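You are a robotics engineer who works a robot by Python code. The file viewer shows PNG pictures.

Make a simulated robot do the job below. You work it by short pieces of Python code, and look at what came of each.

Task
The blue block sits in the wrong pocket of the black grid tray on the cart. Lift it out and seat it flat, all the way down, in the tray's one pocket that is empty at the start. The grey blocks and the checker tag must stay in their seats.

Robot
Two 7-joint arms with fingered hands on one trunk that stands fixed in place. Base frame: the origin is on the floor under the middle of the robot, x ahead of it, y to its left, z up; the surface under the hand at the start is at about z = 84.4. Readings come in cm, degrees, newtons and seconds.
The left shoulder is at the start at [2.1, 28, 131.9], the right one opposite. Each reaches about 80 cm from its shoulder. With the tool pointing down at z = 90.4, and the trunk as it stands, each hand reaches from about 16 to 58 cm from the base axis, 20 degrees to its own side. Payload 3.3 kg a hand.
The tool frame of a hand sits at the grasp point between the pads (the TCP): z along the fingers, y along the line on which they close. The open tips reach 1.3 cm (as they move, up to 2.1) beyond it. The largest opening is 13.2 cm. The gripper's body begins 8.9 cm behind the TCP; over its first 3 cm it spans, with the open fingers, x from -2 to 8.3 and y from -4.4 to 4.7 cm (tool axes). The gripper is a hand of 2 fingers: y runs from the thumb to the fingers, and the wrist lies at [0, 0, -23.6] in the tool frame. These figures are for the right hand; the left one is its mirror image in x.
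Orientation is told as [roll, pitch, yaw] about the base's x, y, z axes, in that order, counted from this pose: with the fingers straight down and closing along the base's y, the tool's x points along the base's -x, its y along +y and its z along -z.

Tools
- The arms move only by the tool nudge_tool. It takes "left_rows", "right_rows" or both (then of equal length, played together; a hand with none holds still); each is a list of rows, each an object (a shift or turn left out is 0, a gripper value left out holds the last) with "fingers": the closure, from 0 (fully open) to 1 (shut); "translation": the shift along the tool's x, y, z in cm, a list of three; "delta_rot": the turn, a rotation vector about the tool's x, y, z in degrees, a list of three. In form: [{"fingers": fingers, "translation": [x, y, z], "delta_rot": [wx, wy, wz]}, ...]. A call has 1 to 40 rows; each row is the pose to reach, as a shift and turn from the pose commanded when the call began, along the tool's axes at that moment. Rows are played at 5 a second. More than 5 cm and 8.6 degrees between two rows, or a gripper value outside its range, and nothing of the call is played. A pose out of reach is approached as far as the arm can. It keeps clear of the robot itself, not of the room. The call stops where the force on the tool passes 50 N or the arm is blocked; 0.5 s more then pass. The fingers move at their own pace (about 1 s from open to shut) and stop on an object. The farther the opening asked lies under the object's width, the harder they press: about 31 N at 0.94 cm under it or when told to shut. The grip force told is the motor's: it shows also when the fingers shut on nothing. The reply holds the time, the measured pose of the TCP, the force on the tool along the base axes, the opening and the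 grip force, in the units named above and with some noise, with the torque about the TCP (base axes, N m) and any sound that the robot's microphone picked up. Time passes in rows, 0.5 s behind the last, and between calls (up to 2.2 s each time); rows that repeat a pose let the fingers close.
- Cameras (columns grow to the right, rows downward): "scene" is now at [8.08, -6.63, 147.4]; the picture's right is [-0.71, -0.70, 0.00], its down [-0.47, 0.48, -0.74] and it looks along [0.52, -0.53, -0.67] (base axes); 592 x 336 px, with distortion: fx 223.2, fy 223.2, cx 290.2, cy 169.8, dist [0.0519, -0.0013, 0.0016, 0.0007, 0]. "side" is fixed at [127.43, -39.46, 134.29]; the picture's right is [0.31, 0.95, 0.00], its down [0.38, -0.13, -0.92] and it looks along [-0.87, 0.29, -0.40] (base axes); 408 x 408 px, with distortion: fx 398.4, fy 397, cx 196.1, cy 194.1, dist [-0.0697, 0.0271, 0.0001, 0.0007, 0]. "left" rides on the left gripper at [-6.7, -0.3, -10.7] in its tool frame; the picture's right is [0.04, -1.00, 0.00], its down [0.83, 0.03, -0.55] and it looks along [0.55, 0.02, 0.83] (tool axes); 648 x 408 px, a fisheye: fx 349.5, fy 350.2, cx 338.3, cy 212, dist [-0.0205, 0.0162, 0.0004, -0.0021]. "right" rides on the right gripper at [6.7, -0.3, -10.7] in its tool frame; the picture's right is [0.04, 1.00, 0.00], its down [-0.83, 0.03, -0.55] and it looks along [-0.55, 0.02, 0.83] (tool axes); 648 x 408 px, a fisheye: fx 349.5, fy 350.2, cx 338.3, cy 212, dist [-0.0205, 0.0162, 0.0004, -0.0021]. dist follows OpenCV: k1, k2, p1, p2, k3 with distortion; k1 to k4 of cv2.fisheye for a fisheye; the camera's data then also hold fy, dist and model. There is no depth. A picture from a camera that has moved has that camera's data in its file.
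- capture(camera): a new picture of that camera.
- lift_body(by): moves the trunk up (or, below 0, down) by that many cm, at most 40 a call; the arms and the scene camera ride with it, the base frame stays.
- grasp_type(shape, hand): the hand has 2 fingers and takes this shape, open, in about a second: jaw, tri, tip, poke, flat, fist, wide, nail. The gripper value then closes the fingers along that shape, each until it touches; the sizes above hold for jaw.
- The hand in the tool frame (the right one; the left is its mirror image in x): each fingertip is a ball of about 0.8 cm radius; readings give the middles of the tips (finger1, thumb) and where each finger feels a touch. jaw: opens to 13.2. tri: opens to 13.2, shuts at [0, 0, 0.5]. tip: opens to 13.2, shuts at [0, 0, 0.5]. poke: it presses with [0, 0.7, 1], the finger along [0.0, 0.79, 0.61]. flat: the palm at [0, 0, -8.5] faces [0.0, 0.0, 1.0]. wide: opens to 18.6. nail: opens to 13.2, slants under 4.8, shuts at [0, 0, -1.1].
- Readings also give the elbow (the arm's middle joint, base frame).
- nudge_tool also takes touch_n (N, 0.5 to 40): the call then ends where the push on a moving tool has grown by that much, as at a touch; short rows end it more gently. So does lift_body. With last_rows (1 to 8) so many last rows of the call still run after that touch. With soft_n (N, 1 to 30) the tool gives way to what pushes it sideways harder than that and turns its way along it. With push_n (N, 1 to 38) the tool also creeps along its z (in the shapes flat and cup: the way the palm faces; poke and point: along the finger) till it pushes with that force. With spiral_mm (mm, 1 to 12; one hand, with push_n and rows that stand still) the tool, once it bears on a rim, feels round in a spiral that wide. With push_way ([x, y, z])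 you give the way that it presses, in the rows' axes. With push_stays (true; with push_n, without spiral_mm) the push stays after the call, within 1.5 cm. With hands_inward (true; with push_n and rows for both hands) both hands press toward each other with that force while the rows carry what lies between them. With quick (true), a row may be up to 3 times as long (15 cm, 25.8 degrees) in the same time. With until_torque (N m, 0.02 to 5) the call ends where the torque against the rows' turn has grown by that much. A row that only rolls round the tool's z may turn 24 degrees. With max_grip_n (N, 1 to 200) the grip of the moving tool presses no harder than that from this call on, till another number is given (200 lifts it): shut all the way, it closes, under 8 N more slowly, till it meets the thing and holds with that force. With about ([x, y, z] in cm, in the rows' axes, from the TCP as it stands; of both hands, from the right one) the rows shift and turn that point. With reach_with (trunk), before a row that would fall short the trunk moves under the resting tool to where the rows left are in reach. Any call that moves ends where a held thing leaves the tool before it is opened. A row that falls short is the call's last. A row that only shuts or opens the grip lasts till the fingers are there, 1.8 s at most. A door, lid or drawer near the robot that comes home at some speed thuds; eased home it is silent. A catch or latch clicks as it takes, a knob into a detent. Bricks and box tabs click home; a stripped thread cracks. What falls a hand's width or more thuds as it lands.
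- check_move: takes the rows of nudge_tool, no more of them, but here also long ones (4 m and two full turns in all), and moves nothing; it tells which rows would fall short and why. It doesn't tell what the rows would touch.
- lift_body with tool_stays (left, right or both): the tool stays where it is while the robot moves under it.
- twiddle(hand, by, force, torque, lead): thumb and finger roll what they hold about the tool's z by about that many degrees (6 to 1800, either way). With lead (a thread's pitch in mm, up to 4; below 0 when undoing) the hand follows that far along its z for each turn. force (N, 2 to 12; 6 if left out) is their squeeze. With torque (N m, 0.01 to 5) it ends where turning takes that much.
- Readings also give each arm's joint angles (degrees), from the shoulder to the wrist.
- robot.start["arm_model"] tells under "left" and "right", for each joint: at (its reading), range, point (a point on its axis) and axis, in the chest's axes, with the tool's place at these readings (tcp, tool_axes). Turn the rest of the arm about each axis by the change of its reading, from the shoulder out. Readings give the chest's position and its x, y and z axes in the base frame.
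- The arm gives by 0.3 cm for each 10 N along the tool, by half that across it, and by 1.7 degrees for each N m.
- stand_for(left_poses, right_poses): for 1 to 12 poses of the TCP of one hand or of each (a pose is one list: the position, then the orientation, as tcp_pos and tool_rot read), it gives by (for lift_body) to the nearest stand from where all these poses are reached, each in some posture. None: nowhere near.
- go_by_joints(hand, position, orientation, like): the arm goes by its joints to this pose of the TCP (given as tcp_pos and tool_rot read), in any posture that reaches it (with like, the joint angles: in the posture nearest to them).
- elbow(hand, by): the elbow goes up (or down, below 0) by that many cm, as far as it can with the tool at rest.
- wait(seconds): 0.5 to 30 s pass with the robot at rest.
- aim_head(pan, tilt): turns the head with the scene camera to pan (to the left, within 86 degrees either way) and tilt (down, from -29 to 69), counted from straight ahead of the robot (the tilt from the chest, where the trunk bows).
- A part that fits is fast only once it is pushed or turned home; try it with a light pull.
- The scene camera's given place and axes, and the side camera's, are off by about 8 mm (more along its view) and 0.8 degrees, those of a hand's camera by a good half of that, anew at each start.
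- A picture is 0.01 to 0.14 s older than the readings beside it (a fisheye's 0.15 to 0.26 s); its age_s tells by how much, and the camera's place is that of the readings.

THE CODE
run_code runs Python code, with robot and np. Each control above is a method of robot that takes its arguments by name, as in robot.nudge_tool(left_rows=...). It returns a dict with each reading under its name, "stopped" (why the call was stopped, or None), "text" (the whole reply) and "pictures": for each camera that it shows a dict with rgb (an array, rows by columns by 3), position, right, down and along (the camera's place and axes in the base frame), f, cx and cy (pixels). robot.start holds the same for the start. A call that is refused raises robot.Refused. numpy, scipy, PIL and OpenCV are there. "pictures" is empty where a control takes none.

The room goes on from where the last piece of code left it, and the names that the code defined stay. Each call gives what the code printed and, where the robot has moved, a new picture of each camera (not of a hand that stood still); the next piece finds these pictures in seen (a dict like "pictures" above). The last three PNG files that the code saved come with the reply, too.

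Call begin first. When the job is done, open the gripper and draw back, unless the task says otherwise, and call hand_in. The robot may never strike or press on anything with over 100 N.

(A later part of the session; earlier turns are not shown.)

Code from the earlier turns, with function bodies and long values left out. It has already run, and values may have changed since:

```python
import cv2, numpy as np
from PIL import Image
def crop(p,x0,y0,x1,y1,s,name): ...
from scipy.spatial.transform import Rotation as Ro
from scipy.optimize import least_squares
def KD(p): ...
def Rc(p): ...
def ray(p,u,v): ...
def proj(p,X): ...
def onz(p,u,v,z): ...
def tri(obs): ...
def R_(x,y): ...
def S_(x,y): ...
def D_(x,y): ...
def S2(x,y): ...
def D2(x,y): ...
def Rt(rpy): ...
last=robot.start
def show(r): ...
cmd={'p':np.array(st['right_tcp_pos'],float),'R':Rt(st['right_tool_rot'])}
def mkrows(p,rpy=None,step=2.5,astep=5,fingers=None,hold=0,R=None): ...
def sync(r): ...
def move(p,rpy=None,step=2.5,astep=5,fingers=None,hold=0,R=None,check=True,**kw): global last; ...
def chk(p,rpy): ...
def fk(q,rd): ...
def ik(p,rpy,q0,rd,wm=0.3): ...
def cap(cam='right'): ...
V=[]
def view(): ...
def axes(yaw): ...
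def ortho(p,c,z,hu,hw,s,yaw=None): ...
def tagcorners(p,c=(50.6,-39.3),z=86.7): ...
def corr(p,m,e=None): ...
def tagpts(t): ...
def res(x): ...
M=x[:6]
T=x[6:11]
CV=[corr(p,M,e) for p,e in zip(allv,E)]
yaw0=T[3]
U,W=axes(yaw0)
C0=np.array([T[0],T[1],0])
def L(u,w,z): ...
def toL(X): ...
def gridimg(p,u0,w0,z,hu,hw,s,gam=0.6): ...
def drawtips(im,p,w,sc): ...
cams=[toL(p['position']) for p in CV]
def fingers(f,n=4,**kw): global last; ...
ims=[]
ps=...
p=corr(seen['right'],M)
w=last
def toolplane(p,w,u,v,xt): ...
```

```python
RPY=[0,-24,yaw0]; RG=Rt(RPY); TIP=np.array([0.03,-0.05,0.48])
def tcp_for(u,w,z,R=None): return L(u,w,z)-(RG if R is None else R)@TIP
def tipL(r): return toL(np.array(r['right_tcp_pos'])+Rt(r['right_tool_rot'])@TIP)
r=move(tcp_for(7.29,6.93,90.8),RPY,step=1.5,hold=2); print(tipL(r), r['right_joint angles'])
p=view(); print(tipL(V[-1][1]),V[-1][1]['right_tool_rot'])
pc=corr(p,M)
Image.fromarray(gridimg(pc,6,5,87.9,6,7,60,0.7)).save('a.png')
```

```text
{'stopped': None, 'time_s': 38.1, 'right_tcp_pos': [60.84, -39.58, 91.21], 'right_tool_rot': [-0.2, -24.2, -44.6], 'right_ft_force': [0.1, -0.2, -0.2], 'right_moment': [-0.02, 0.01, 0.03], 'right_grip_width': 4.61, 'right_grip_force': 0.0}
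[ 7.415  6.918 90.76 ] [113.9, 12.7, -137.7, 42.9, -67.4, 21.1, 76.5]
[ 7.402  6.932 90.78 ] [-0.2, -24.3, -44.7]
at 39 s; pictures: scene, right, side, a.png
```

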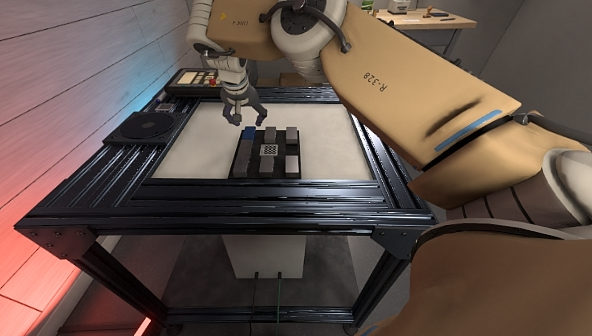

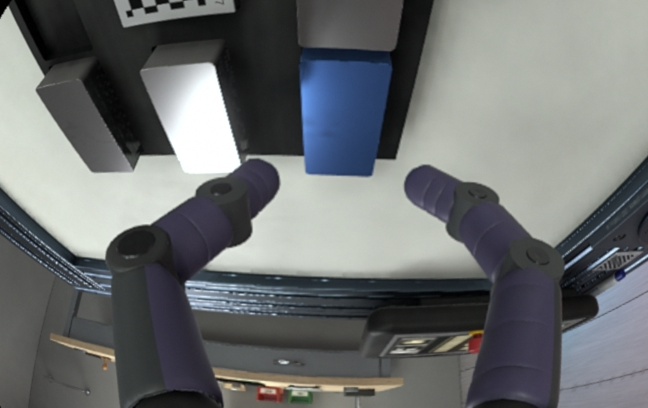

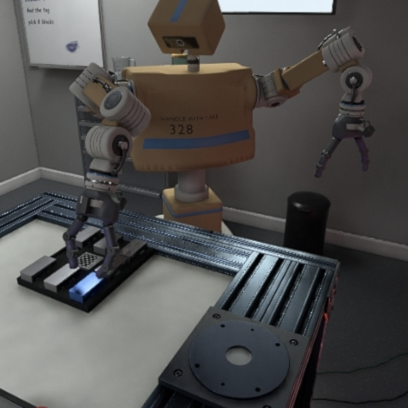

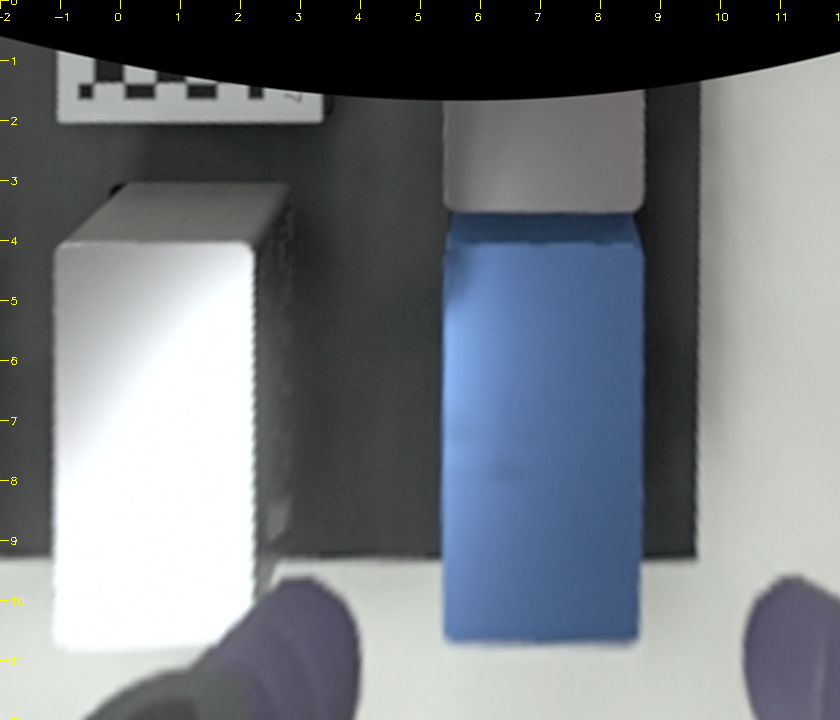

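```python
r=move(tcp_for(7.24,7.0,88.6),RPY,step=0.6,hold=1,touch_n=3); print(tipL(r))
if not r['stopped']:
    r=move(tcp_for(7.24,7.0,87.25),RPY,step=0.3,hold=2,touch_n=3); print(tipL(r))
p=view(); print(tipL(V[-1][1]),V[-1][1]['text'])
pc=corr(p,M)
Image.fromarray(gridimg(pc,7,6,87.9,5,7,60,0.7)).save('a.png')
ps,_=cap('side'); crop(ps,30,220,150,320,8,'b.png')
```

```text
{'stopped': None, 'time_s': 40.6, 'right_tcp_pos': [60.81, -39.51, 88.9], 'right_tool_rot': [-0.2, -24.3, -44.7], 'right_ft_force': [0.0, 0.0, 1.2], 'right_moment': [0.0, 0.02, 0.01], 'right_grip_width': 4.61, 'right_grip_force': 0.1}
[ 7.345  6.947 88.45 ]
{'stopped': None, 'time_s': 42.1, 'right_tcp_pos': [60.95, -39.46, 87.61], 'right_tool_rot': [-0.3, -24.2, -44.6], 'right_ft_force': [-1.2, -1.0, 0.4], 'right_moment': [-0.01, -0.04, 0.01], 'right_grip_width': 4.61, 'right_grip_force': 0.1}
[ 7.409  7.08  87.16 ]
[ 7.416  7.088 87.18 ] time_s: 42.7
left_tcp_pos: [45.37, 28.04, 97.42]
left_tool_rot: [0.1, 0.2, 0.0]
left_ft_force: [0.7, 0.1, -0.7]
left_mean force: [-0.09, -0.03, -0.24]
left_moment: [0.0, -0.02, -0.03]
left_grip_width: 13.19
left_grip_force: 0.1
left_shape: jaw
left_fingertips: [[0.0, 7.44, 0.45], [0.0, -7.46, 0.45]]
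left_joint angles: [129.6, 24.1, -120.3, 79.5, -83.5, 34.7, -131.5]
left_elbow: [25.79, 37.79, 127.28]
right_tcp_pos: [60.96, -39.46, 87.63]
right_tool_rot: [-0.2, -24.2, -44.6]
right_ft_force: [0.0, -0.2, -0.9]
right_mean force: [0.09, 0.28, 0.29]
right_moment: [0.01, -0.02, -0.01]
right_grip_width: 4.61
right_grip_force: 0.1
right_shape: jaw
right_fingertips: [[0.0, 3.1, 0.46], [0.01, -3.09, 0.47]]
right_joint angles: [107.1, 14.5, -129.4, 40.9, -68.2, 12.5, 74.0]
right_elbow: [31.32, -32.96, 117.47]
trunk travel left (down, up): [-40.0, 36.1]
chest position: [1.55, 0.02, 112.11]
chest axes: [[0.9984, 0.0, -0.0559], [0.0, 1.0, 0.0001], [0.0559, -0.0001, 0.9984]]
head pan, tilt: [-45.2, 42.1]
at 43 s; pictures: scene, right, side, a.png, b.png
```

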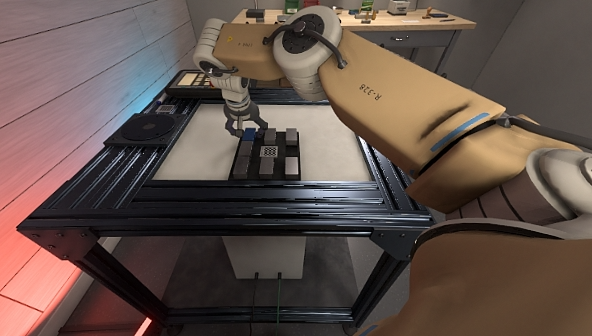

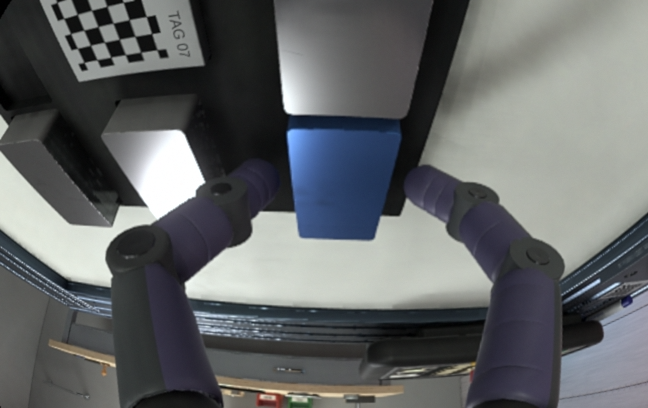

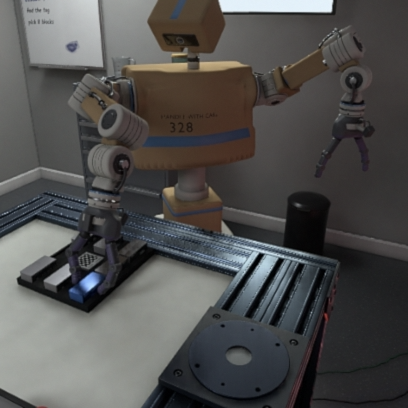

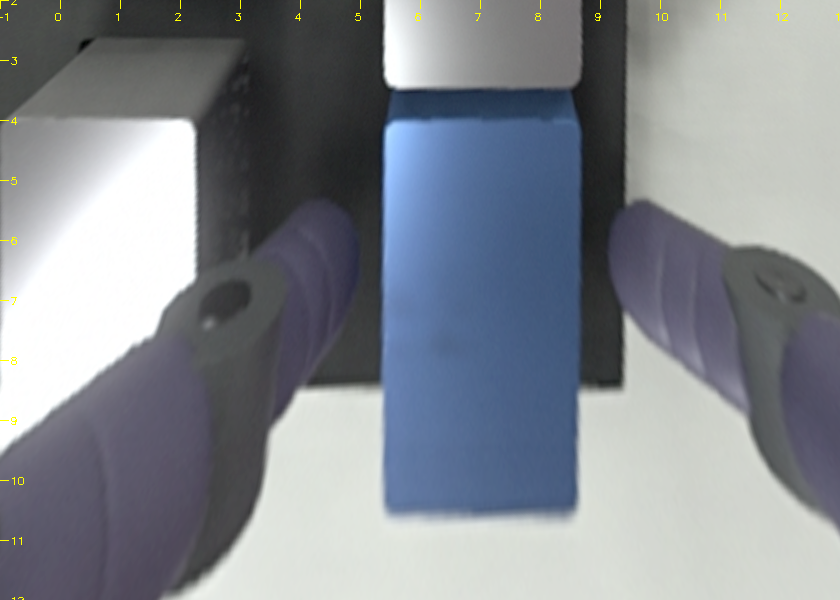

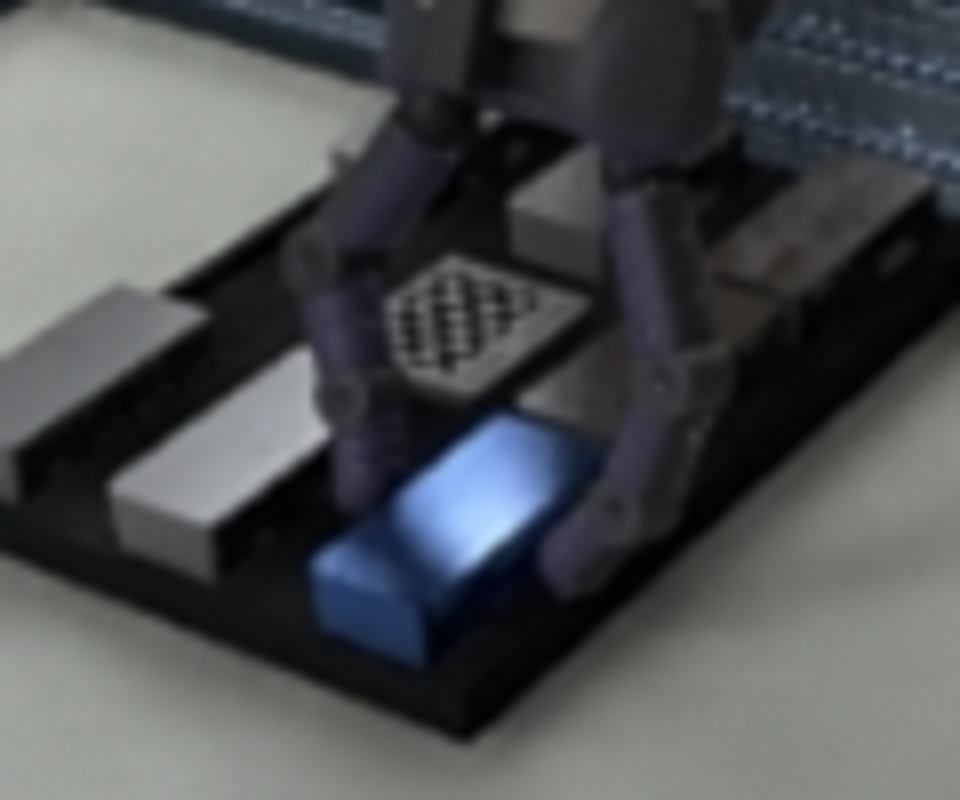

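```python
r=move(tcp_for(7.16,7.0,87.27),RPY,hold=1); print(tipL(r))
r=robot.nudge_tool(right_rows=[{'fingers':f} for f in (0.70,0.74,0.78,0.82,0.86,0.9,0.9,0.9,0.9)],max_grip_n=20); last=r
print(r['text']); print(tipL(r))
p=view(); G0=V[-1]
Image.fromarray(gridimg(corr(p,M),7,6,87.9,5,7,60,0.7)).save('a.png')
```

```text
{'stopped': None, 'time_s': 43.2, 'right_tcp_pos': [60.81, -39.46, 87.75], 'right_tool_rot': [-0.2, -24.4, -44.7], 'right_ft_force': [0.0, 0.3, 0.0], 'right_moment': [0.0, -0.01, 0.0], 'right_grip_width': 4.61, 'right_grip_force': 0.0}
[ 7.311  6.982 87.301]
time_s: 45.6
left_tcp_pos: [45.37, 28.04, 97.42]
left_tool_rot: [0.1, 0.1, 0.0]
left_ft_force: [-0.1, 0.5, -0.5]
left_mean force: [0.07, -0.03, 0.0]
left_moment: [-0.01, 0.0, 0.0]
left_grip_width: 13.19
left_grip_force: 0.1
left_shape: jaw
left_fingertips: [[0.0, 7.44, 0.45], [0.0, -7.46, 0.45]]
left_joint angles: [129.6, 24.1, -120.3, 79.5, -83.5, 34.7, -131.5]
left_elbow: [25.79, 37.79, 127.28]
right_tcp_pos: [60.81, -39.46, 87.74]
right_tool_rot: [-0.2, -24.3, -44.7]
right_ft_force: [0.1, -0.6, -0.8]
right_mean force: [0.06, -0.06, 0.24]
right_moment: [0.01, 0.01, 0.0]
right_grip_width: 3.22
right_grip_force: 19.6
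right_shape: jaw
right_fingertips: [[-0.02, 2.13, 0.39], [0.03, -2.38, 0.41]]
right_touch: [[-0.01, 1.6, 0.41], [-0.08, -1.83, 0.45]]
right_joint angles: [107.3, 14.7, -129.2, 41.4, -68.4, 12.2, 74.2]
right_elbow: [31.02, -33.27, 117.43]
right joints allow a turn about the tool's z of: [120.0, -250.0]
trunk travel left (down, up): [-40.0, 36.1]
chest position: [1.54, 0.02, 112.11]
chest axes: [[0.9984, 0.0, -0.0558], [0.0, 1.0, 0.0001], [0.0558, -0.0001, 0.9984]]
head pan, tilt: [-45.2, 42.1]
[ 7.31   6.982 87.29 ]
at 46 s; pictures: scene, right, side, a.png
```

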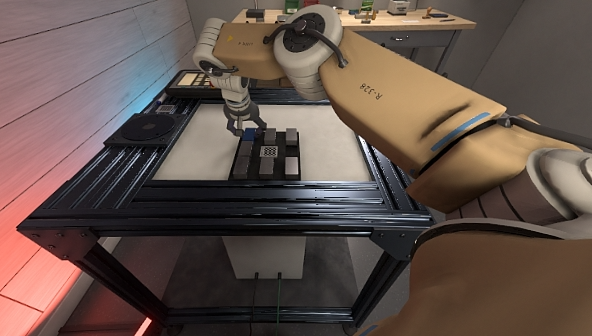

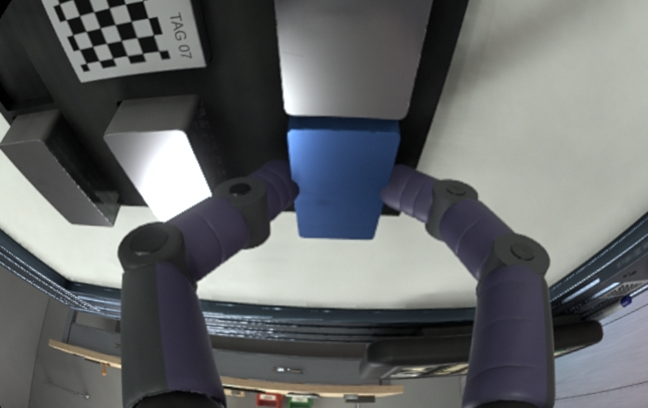

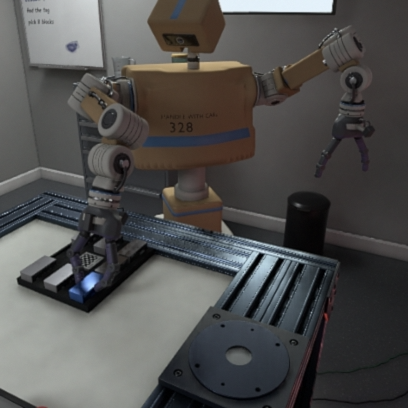

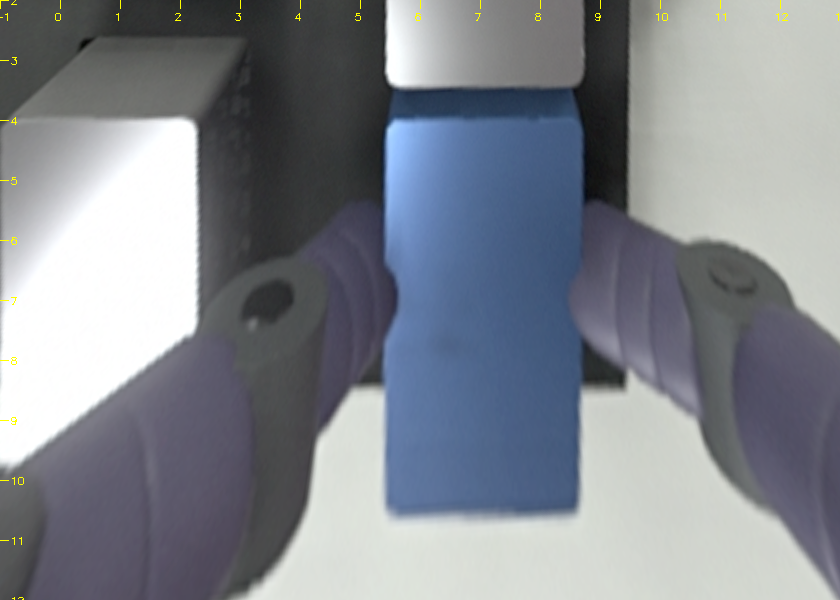

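```python
pg=cmd['p'].copy()
r=move(pg+[0,0,0.8],step=0.2,hold=3,touch_n=10); print(tipL(r),r.get('right_mean force'),r['right_fingertips'])
if not r['stopped']:
    r=move(pg+[0,0,2.2],step=0.25,hold=3,touch_n=10); print(tipL(r),r.get('right_mean force'),r['right_fingertips'])
p=view()
ps,_=cap('side'); crop(ps,30,220,150,320,8,'b.png')
```

```text
{'stopped': None, 'time_s': 47.8, 'right_tcp_pos': [60.92, -39.61, 88.43], 'right_tool_rot': [-0.1, -24.3, -44.6], 'right_ft_force': [-0.1, 0.3, -2.0], 'right_moment': [-0.01, -0.02, 0.02], 'right_grip_width': 3.19, 'right_grip_force': 20.3}
[ 7.494  6.954 87.98 ] [-0.31, 0.0, -1.61] [[-0.02, 2.13, 0.39], [0.03, -2.38, 0.41]]
{'stopped': None, 'time_s': 49.8, 'right_tcp_pos': [60.85, -39.39, 89.98], 'right_tool_rot': [-0.3, -24.2, -44.7], 'right_ft_force': [-1.0, 0.0, -2.0], 'right_moment': [-0.03, 0.04, 0.01], 'right_grip_width': 3.19, 'right_grip_force': 20.3}
[ 7.289  7.059 89.53 ] [-0.08, 0.38, -1.52] [[-0.02, 2.13, 0.39], [0.03, -2.38, 0.41]]
at 50 s; pictures: scene, right, side, b.png
```

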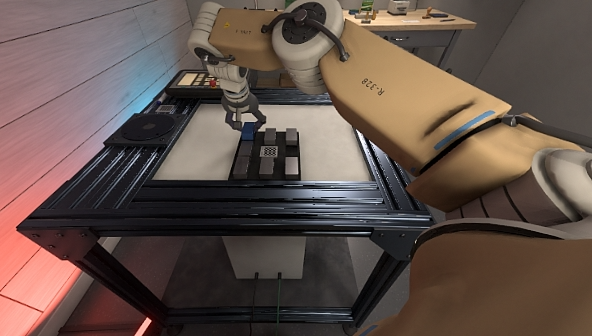

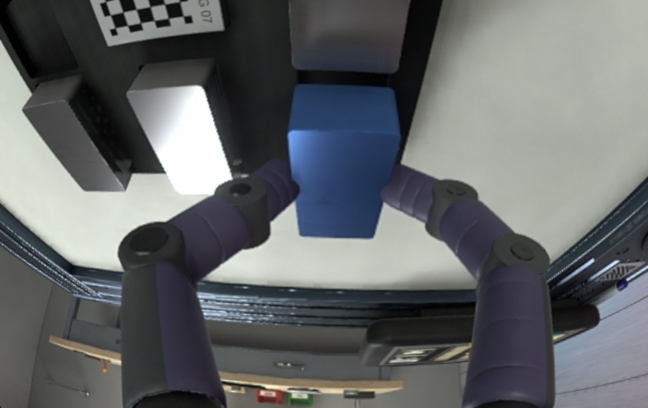

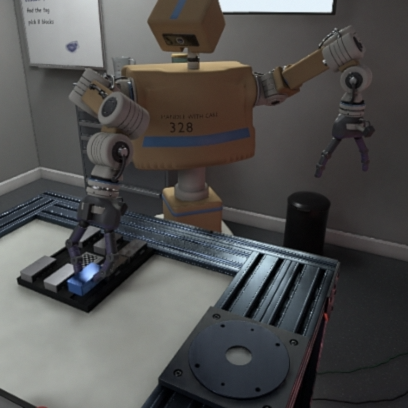

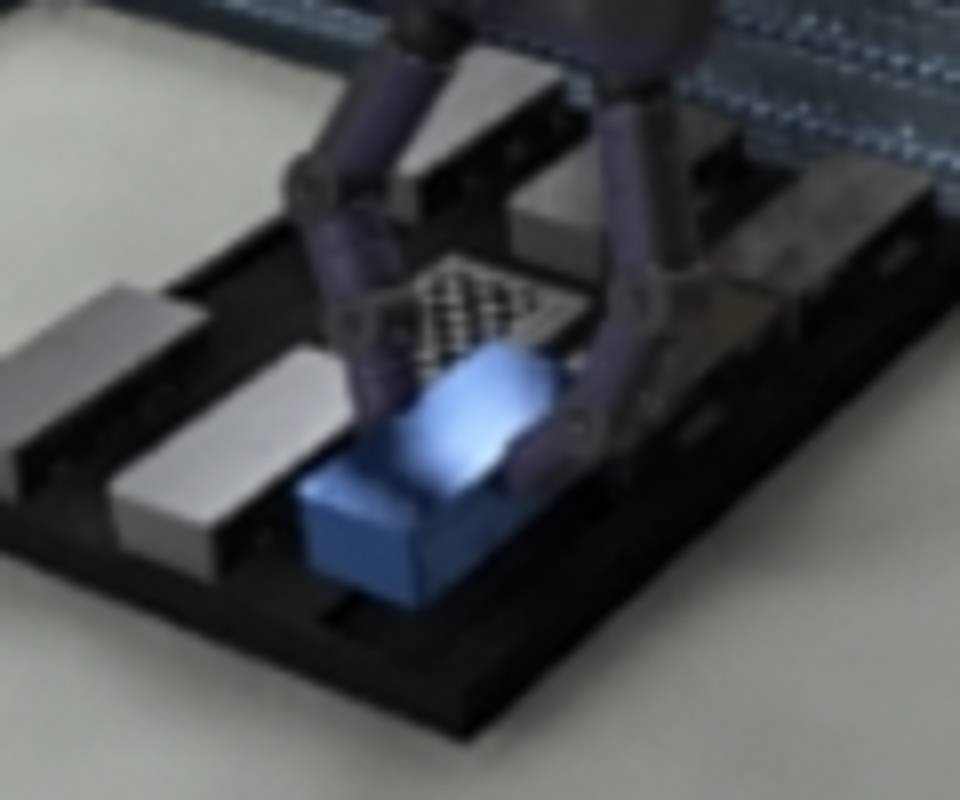

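```python
r=move(pg+[0,0,4.8],step=0.6,hold=1); print(tipL(r))
r=move(tcp_for(-0.05,-6.27,92.0),step=1.0,hold=2); print(tipL(r),r['right_joint angles'])
p=view(); print(tipL(V[-1][1]),V[-1][1]['right_mean force'])
ps,_=cap('side'); crop(ps,0,200,140,320,7,'b.png')
crop(p,220,0,480,260,4,'a.png')
```

```text
{'stopped': None, 'time_s': 51.9, 'right_tcp_pos': [60.93, -39.58, 92.44], 'right_tool_rot': [-0.1, -24.3, -44.5], 'right_ft_force': [0.0, -0.8, -1.5], 'right_moment': [0.01, -0.02, 0.02], 'right_grip_width': 3.17, 'right_grip_force': 20.0}
[ 7.48   6.983 91.99 ]
{'stopped': None, 'time_s': 56.3, 'right_tcp_pos': [46.18, -43.75, 92.61], 'right_tool_rot': [-0.2, -23.8, -44.7], 'right_ft_force': [0.0, -0.5, -1.3], 'right_moment': [0.01, 0.02, 0.04], 'right_grip_width': 3.16, 'right_grip_force': 20.6}
[-0.093 -6.348 92.159] [130.4, 45.7, -126.2, 102.3, -79.4, -1.0, 95.4]
[ 0.044 -6.13  91.969] [0.06, -0.11, -1.46]
at 57 s; pictures: scene, right, side, b.png, a.png
```

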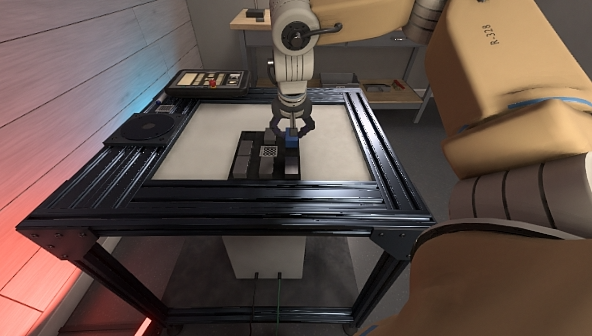

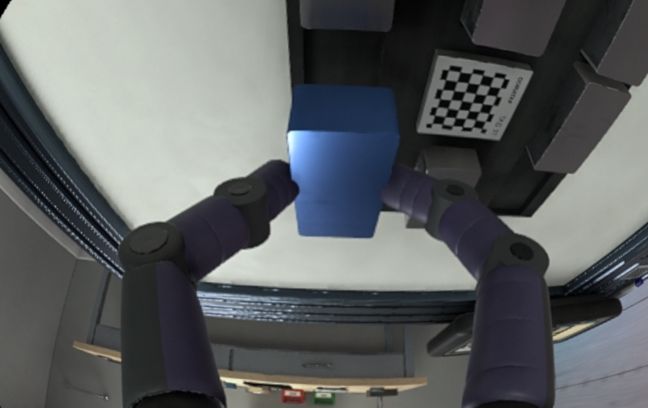

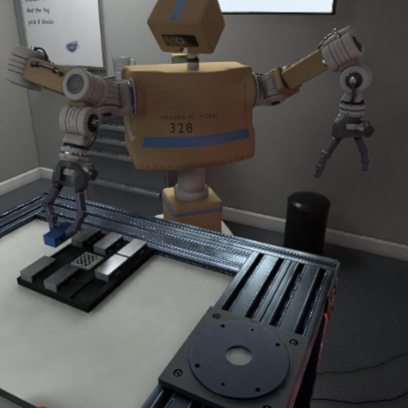

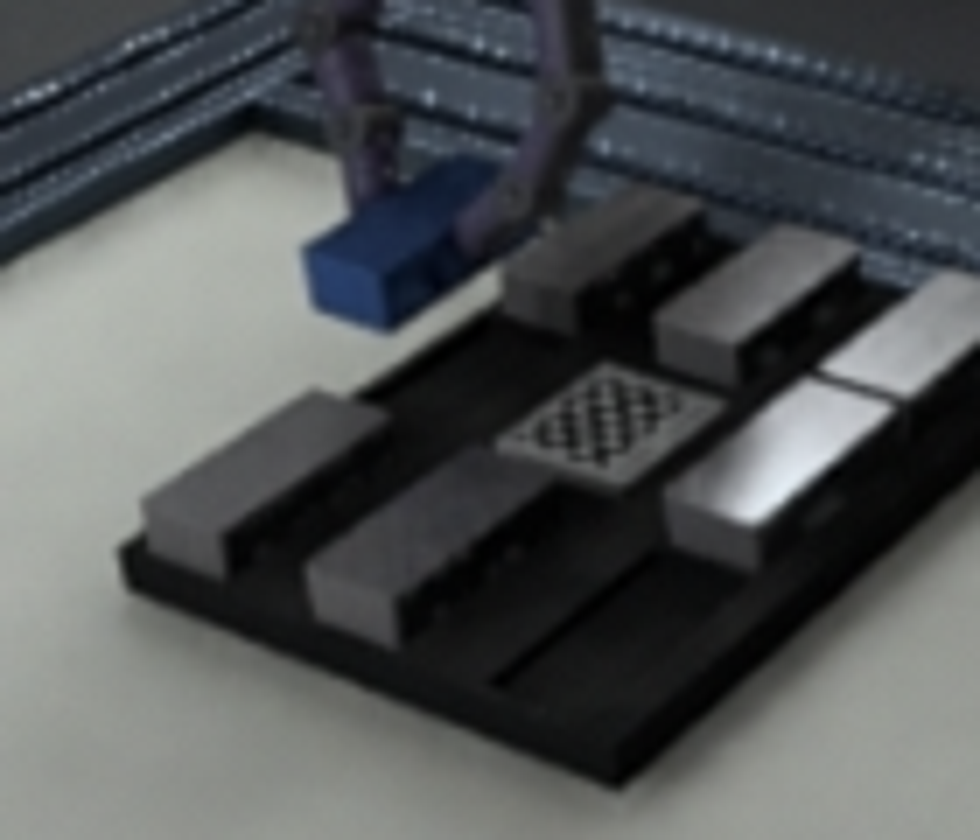

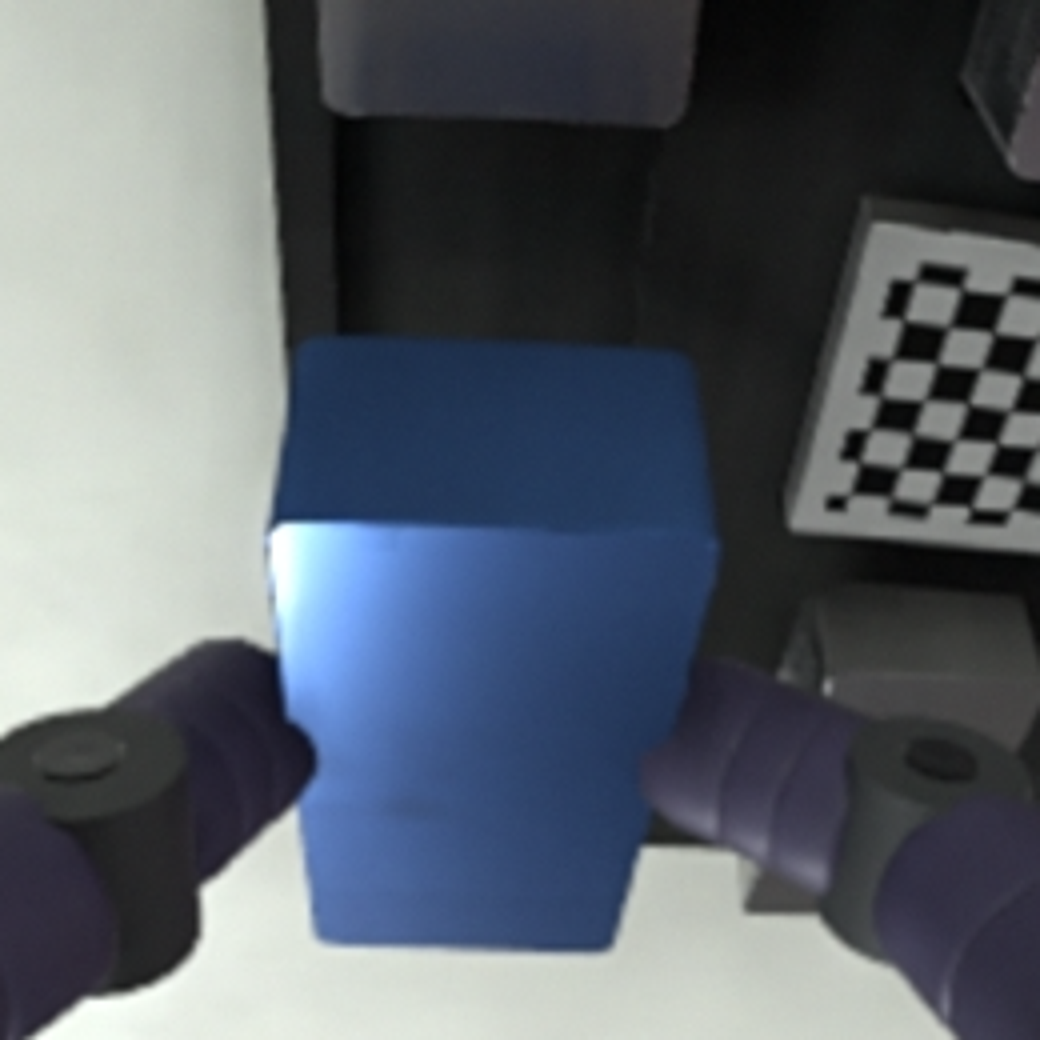

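```python
from scipy.ndimage import map_coordinates
def tagcam(p):
    pc=corr(p,M); o,sc,mx=tagcorners(pc,c=(T[0]-0.17,T[1]+0.15),z=T[2]); X=tagpts(T)
    f=lambda e: np.r_[((proj(corr(p,M,e),X)-o)/0.25).ravel(),e/np.array([.1,.1,.1,.1,.1,.1])]
    s=least_squares(f,np.zeros(6),loss='soft_l1'); print('tag',round(sc,2),round(float(mx),1),s.x,np.sqrt(np.mean(s.fun[:-6]**2))*.25)
    return corr(p,M,s.x)
def boxpts(b,dims,loc):
    # b: u,w,ztop,rot about u,w,z (deg) ; loc in box axes from the top's middle
    Rb=Ro.from_rotvec(np.radians(b[3:6])).as_matrix(); q=np.array(loc)@Rb.T+b[:3]
    return C0+q[:,:1]*U+q[:,1:2]*W+q[:,2:]*np.array([0,0,1])
def edgeloc(dims,which):
    l,w,h=dims[0]/2,dims[1]/2,dims[2]; out=[]
    for k in which:
        if k=='far': out+=[([l,t*w,0],[0,1,0]) for t in np.linspace(-.7,.7,8)]
        if k=='near': out+=[([-l,t*w,0],[0,1,0]) for t in np.linspace(-.7,.7,8)]
        if k=='nearb': out+=[([-l,t*w,-h],[0,1,0]) for t in np.linspace(-.7,.7,8)]
        if k=='l': out+=[([t*l,-w,0],[1,0,0]) for t in (-.85,-.75,-.65,-.55,.35,.5,.65,.8)]
        if k=='r': out+=[([t*l,w,0],[1,0,0]) for t in (-.85,-.75,-.65,-.55,.35,.5,.65,.8)]
    return np.array([o[0] for o in out],float),np.array([o[1] for o in out],float)
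def findedges(p,b,dims,which,rg=4):
    loc,dr=edgeloc(dims,which); a=proj(p,boxpts(b,dims,loc)); t=proj(p,boxpts(b,dims,loc+.05*dr))-a
    t/=np.linalg.norm(t,axis=1)[:,None]; n=np.c_[-t[:,1],t[:,0]]; im=p['rgb'].astype(float); ss=np.arange(-rg,rg+.01,.1); E_=[]
    for ai,ni,ti in zip(a,n,t):
        prof=0
        for k in (-2,-1,0,1,2):
            xy=ai+ss[:,None]*ni+k*ti
            prof=prof+np.stack([map_coordinates(im[...,c],[xy[:,1],xy[:,0]],order=3) for c in range(3)],1)
        g=np.linalg.norm(np.gradient(prof,axis=0),axis=1); E_.append(ai+ss[np.argmax(g)]*ni)
    return np.array(E_),n
def fitbox(p,b0,dims,which,free,prior=None,freed=()):
    b=np.array(b0,float);dims=np.array(dims,float);free=list(free);freed=list(freed)
    for it in range(2):
        E_,n=findedges(p,b,dims,which,4 if it==0 else 2.5)
        def un(x):
            bb=b.copy();bb[free]=x[:len(free)];dd=dims.copy();dd[freed]=x[len(free):];return bb,dd
        def f(x):
            bb,dd=un(x); r_=((proj(p,boxpts(bb,dd,edgeloc(dd,which)[0]))-E_)*n).sum(1)/.3
            return r_ if prior is None else np.r_[r_,(bb-b0)/prior]
        s=least_squares(f,np.r_[b[free],dims[freed]],loss='soft_l1'); b,dims=un(s.x)
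    return b,dims,np.sqrt(np.mean(s.fun[:len(E_)]**2))*.3
pG=corr(G0[0],M)
b,d,e=fitbox(pG,[7.27,7.07,87.9,0,0,0],[6.6,3.3,2.6],['far','near','l','r'],[0,1,5],freed=[0,1]); print('seated',b,d,e)
b2,d2,e=fitbox(pG,[7.27,7.07,87.9,0,0,0],[6.78,3.33,2.6],['far','near','l','r'],[0,1,2,3,4,5],prior=np.array([1,1,1,1,3,3.])); print('seated free',b2,e)
pn=tagcam(V[-1][0])
tl=tipL(V[-1][1])
for h in (2.4,2.6,2.8,3.0):
    print(h,proj(pn,boxpts(np.r_[tl+[0,0.07,.6],0,0,0],None,[[-3.35,0,-h],[-3.35,0,0],[3.35,0,0]])))
```

```text
seated [ 7.292  7.054 87.9    0.     0.    -0.378] [6.64  3.271 2.6  ] 0.2815743290917222
seated free [ 7.477  7.06  87.776 -0.223  0.138 -0.377] 0.26636796419411274
tag 0.98 2.6 [-0.012 -0.029 -0.028 -0.034 -0.057  0.067] 0.1821431338662
2.4 [[348.949  77.408]
 [349.145 126.111]
 [339.969 236.219]]
2.6 [[348.93   74.038]
 [349.145 126.111]
 [339.969 236.219]]
2.8 [[348.911  70.759]
 [349.145 126.111]
 [339.969 236.219]]
3.0 [[348.891  67.567]
 [349.145 126.111]
 [339.969 236.219]]
at 57 s; pictures: none, as the robot has not moved
```

```python
b0=np.r_[tl+[0,0.07,.55],0,-1,0]
bb,dd,e=fitbox(pn,b0,[6.64,3.27,2.2],['far','near','l','r','nearb'],[0,1,2,3,4,5],prior=np.array([1,1,1,1,3,3.]),freed=[2]); print(bb,dd,e,tl)
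def wire(im,p,b,dims,sc,off,col):
    l,w,h=dims[0]/2,dims[1]/2,dims[2]
    c=np.array([[sx*l,sy*w,-sz*h] for sx in(-1,1) for sy in(-1,1) for sz in (0,1)])
    for i in range(8):
        for j in range(i):
            if (c[i]!=c[j]).sum()==1:
                q=proj(p,boxpts(b,dims,np.linspace(c[i],c[j],25)))
                for k in q: cv2.circle(im,(int((k[0]-off[0]+.5)*sc),int((k[1]-off[1]+.5)*sc)),1,col,-1)
def overlay(p,b,name='a.png'):
    im=cv2.resize((255*(p['rgb'][0:260,220:480]/255.)**.6).astype(np.uint8),None,fx=4,fy=4,interpolation=cv2.INTER_CUBIC)
    wire(im,p,b,dd,4,(220,0),(255,0,0)); wire(im,p,np.array([-0.02,-6.26,86.2,0,0,0]),[7.0,3.48,0.001],4,(220,0),(0,255,0))
    wire(im,p,np.array([-7.35,-6.26,87.9,0,0,0]),[6.7,3.33,0.001],4,(220,0),(255,255,0))
    Image.fromarray(im).save(name)
overlay(pn,bb)
```

```text
[ 0.187 -6.188 92.501 -0.893 -0.908 -1.519] [6.64  3.27  2.122] 0.9225208922241326 [ 0.044 -6.13  91.969]
at 57 s; pictures: a.png
```

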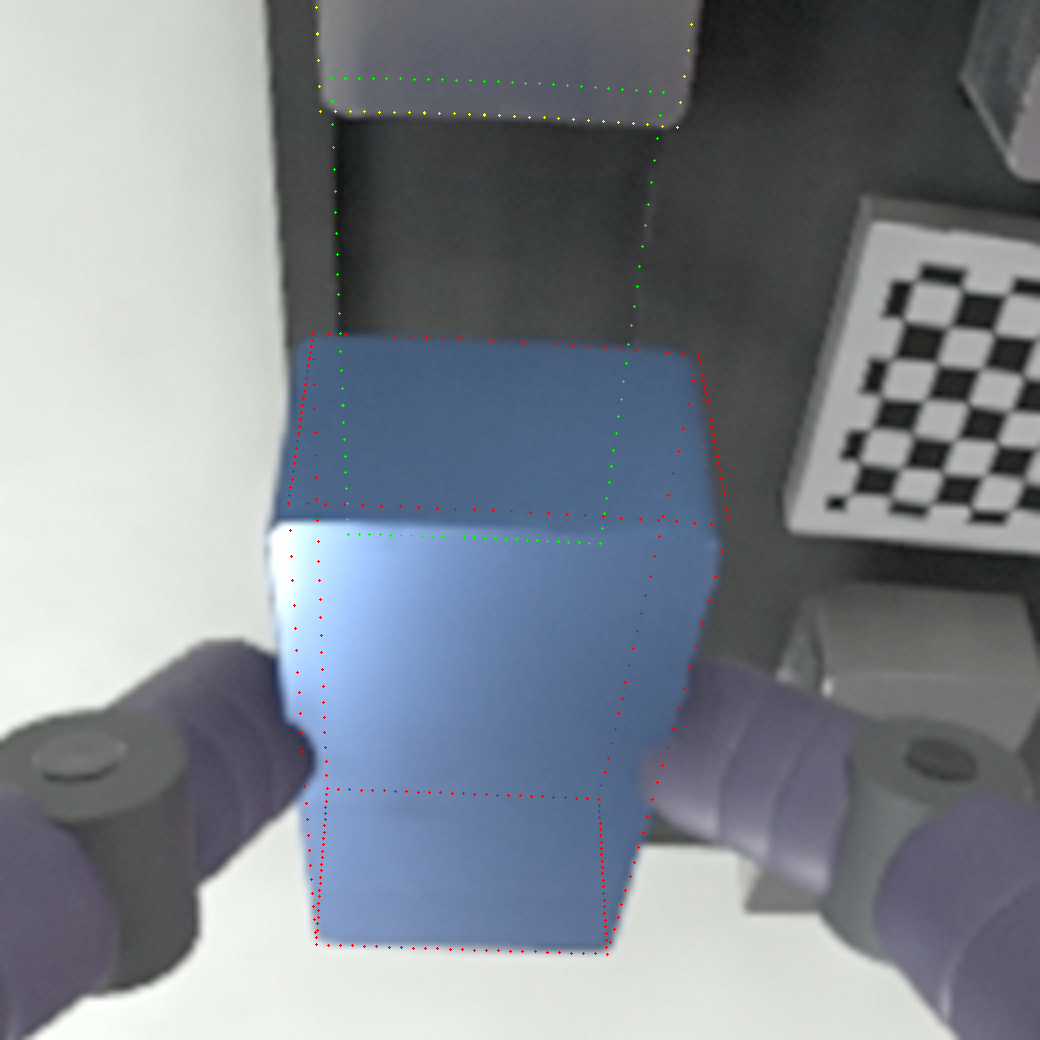

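```python
cs=np.array([[270,521],[720,536],[315,943],[613,953],[296,335],[693,351]])/4-.5+[220,0]
def f(x):
    l,w,h=3.32,1.635,x[6]
    return (proj(pn,boxpts(x[:6],None,[[-l,-w,0],[-l,w,0],[l,-w,0],[l,w,0],[-l,-w,-h],[-l,w,-h]]))-cs).ravel()
s=least_squares(f,np.r_[b0,2.2]); print(s.x,s.fun)
bb,dd,e=fitbox(pn,s.x[:6],[6.64,3.27,s.x[6]],['far','near','l','r','nearb'],[0,1,2,3,4,5],prior=np.array([1,1,1,1,3,3.]),freed=[2]); print(bb,dd,e,tl)
overlay(pn,bb)
pm=V[-2][0]
Image.fromarray(np.hstack([cv2.resize(q['rgb'][70:250,270:420],None,fx=3,fy=3,interpolation=cv2.INTER_CUBIC) for q in (G0[0],pm,V[-1][0])])).save('b.png')
```

```text
[ 0.082 -6.234 92.649 -0.657  0.971 -0.325  2.166] [-0.392 -0.215  0.297  0.139  0.601  0.313 -0.599 -0.276  0.192  0.058
 -0.091 -0.012]
[ 0.029 -6.236 92.711 -0.398  1.346 -0.433] [6.64  3.27  2.146] 0.4172198475796016 [ 0.044 -6.13  91.969]
at 57 s; pictures: a.png, b.png
```

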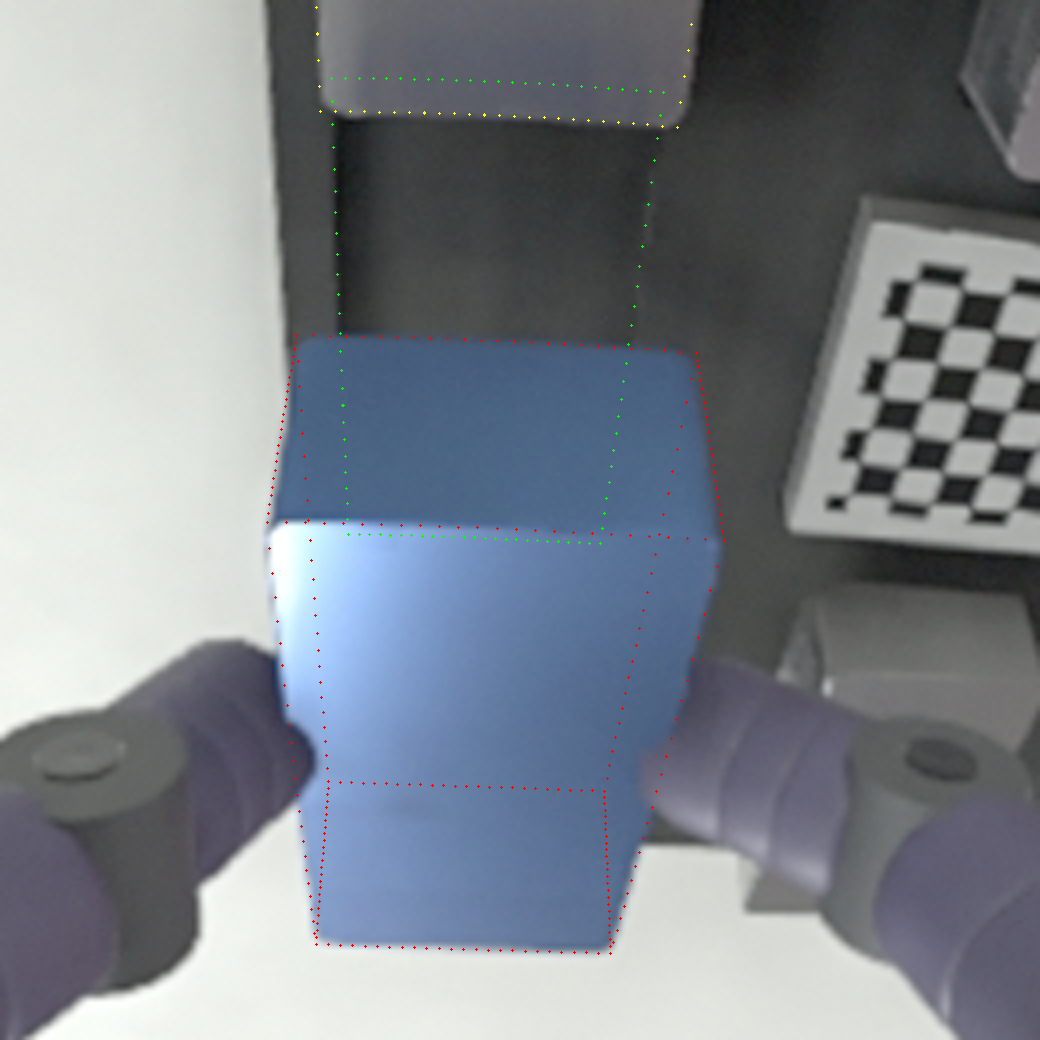

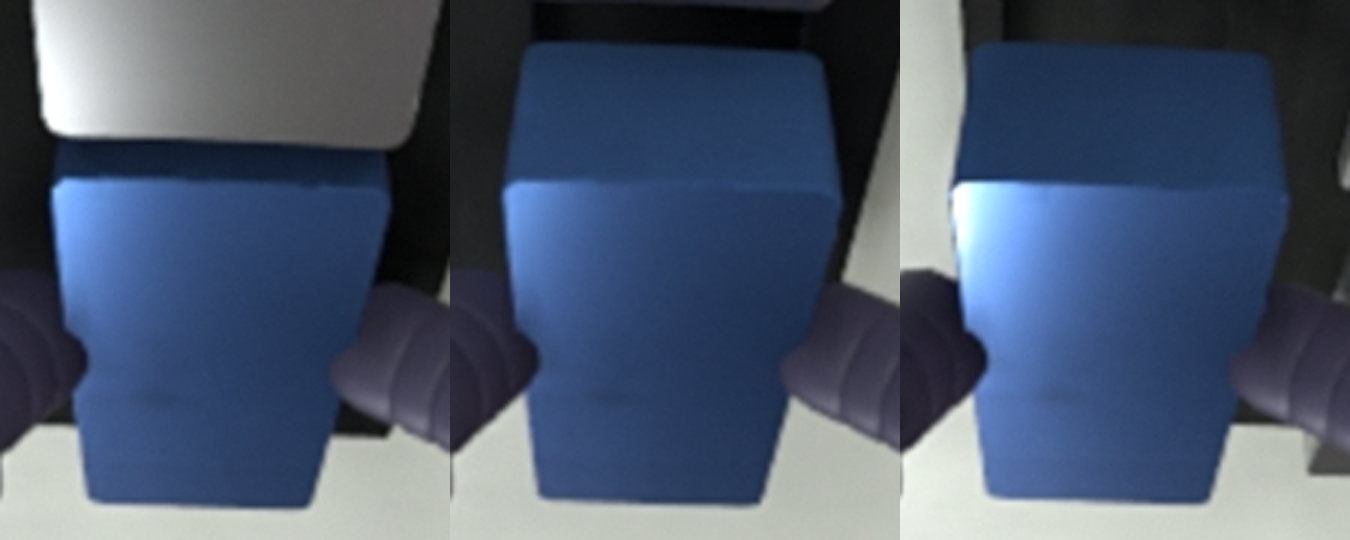

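```python
def blockfit(p,w):
    global bb,tl
    pn=tagcam(p); t=tipL(w); b0=bb.copy(); b0[:3]+=t-tl
    # start from the same place relative to the camera
    Xc=(boxpts(bb,None,[[0,0,0]])[0]-blockfit.pn['position'])@Rc(blockfit.pn); b0[:3]=toL(pn['position']+Rc(pn)@Xc)
    b,_,e=fitbox(pn,b0,dd,['far','near','l','r']+(['nearb'] if t[2]>89.5 else []),[0,1,2,3,4,5],prior=np.array([.15,.15,.1,.5,1,1.]))
    print('block',b,round(e,2),'tip',t); bb=b; tl=t; blockfit.pn=pn; overlay(pn,b); return b
blockfit.pn=pn
RPY=[0.1,-24.6,yaw0+0.3]; RG=Rt(RPY)
r=move(tcp_for(-0.1,-6.29,89.8),RPY,step=0.5,hold=2,touch_n=3); print(tipL(r),r.get('right_mean force'))
p=view(); b=blockfit(*V[-1])
```

```text
{'stopped': None, 'time_s': 58.4, 'right_tcp_pos': [46.2, -43.82, 90.31], 'right_tool_rot': [-0.3, -24.7, -44.1], 'right_ft_force': [-0.3, -0.8, -0.6], 'right_moment': [-0.01, -0.01, -0.03], 'right_grip_width': 3.16, 'right_grip_force': 20.2}
[-0.022 -6.383 89.862] [0.01, 0.22, -0.76]
tag 0.98 3.2 [ 0.038 -0.024  0.066  0.007  0.192  0.053] 0.19967285157071876
block [-0.057 -6.25  90.564 -0.504  0.585 -0.061] 0.4 tip [-0.008 -6.368 89.892]
at 59 s; pictures: scene, right, side, a.png
```

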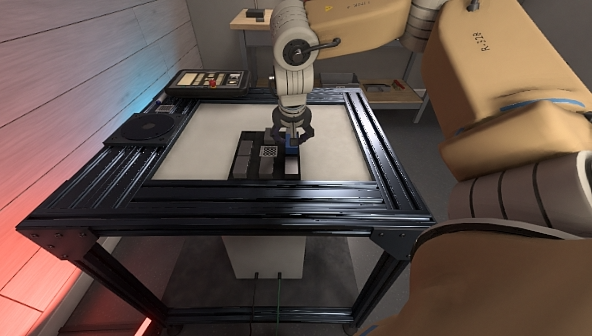

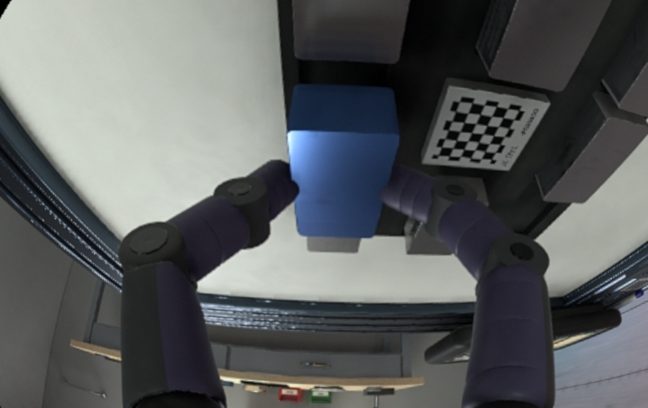

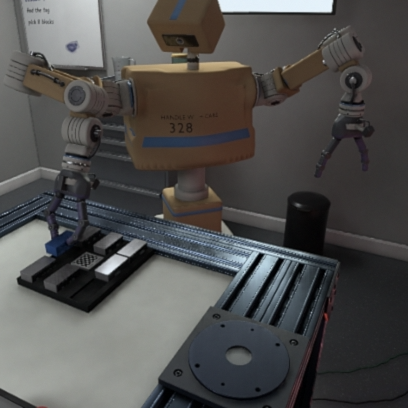

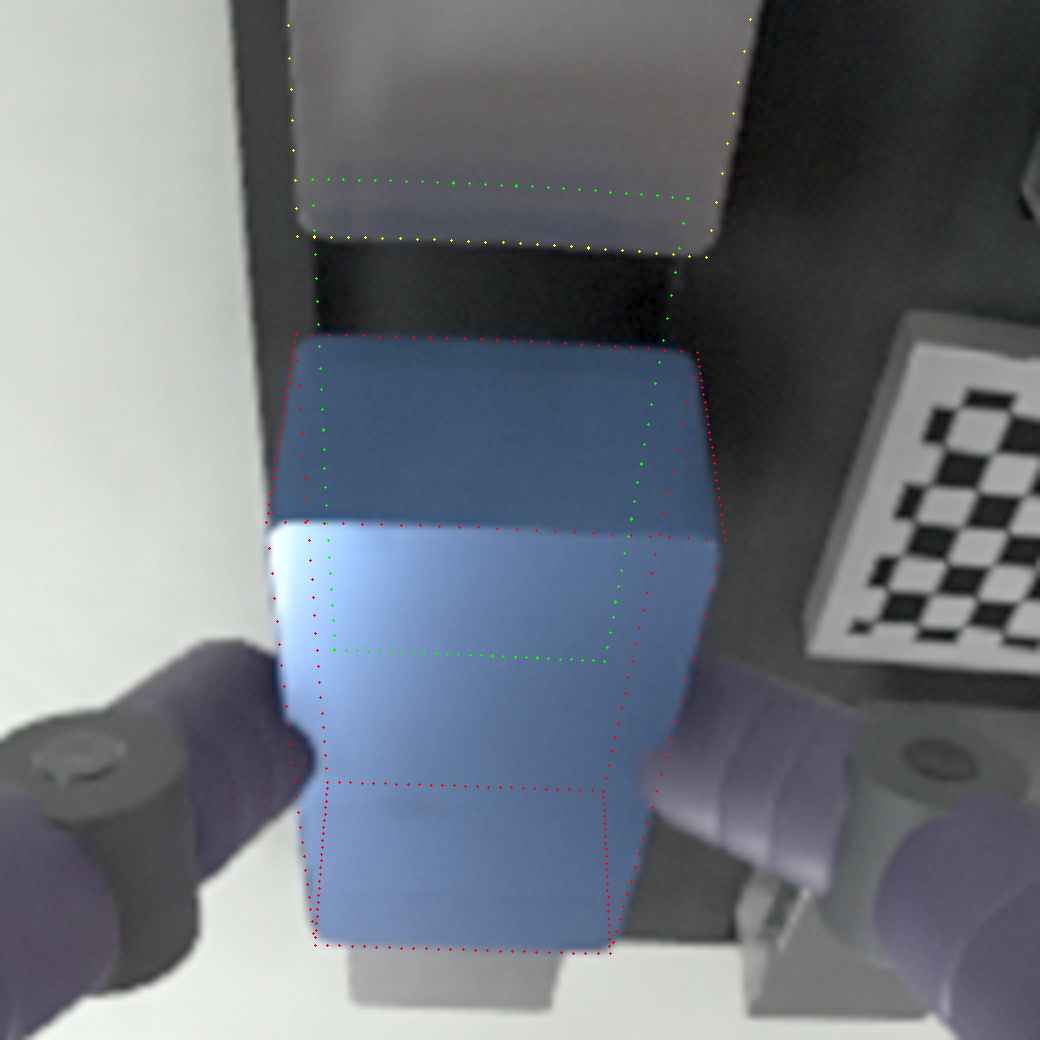

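```python
r=move(tcp_for(-0.08,-6.29,88.1),RPY,step=0.3,hold=3,touch_n=3); print(tipL(r),r.get('right_mean force'))
p=view(); print(V[-1][1]['right_mean force']); b=blockfit(*V[-1])
ps,_=cap('side'); crop(ps,0,210,130,310,8,'b.png')
```

```text
{'stopped': None, 'time_s': 61.1, 'right_tcp_pos': [46.35, -43.76, 88.59], 'right_tool_rot': [-0.2, -24.7, -44.1], 'right_ft_force': [0.8, 0.4, -1.8], 'right_moment': [-0.03, -0.01, -0.01], 'right_grip_width': 3.16, 'right_grip_force': 19.4}
[ 0.043 -6.234 88.142] [-0.2, -0.21, -1.16]
[-0.26, -0.24, -1.42]
tag 0.91 6.8 [-0.013  0.002 -0.021 -0.048 -0.017  0.11 ] 0.4004581674434866
block [ 0.074 -6.265 88.859 -0.222  0.681  0.104] 0.29 tip [ 0.043 -6.22  88.132]
at 62 s; pictures: scene, right, side, a.png, b.png
```

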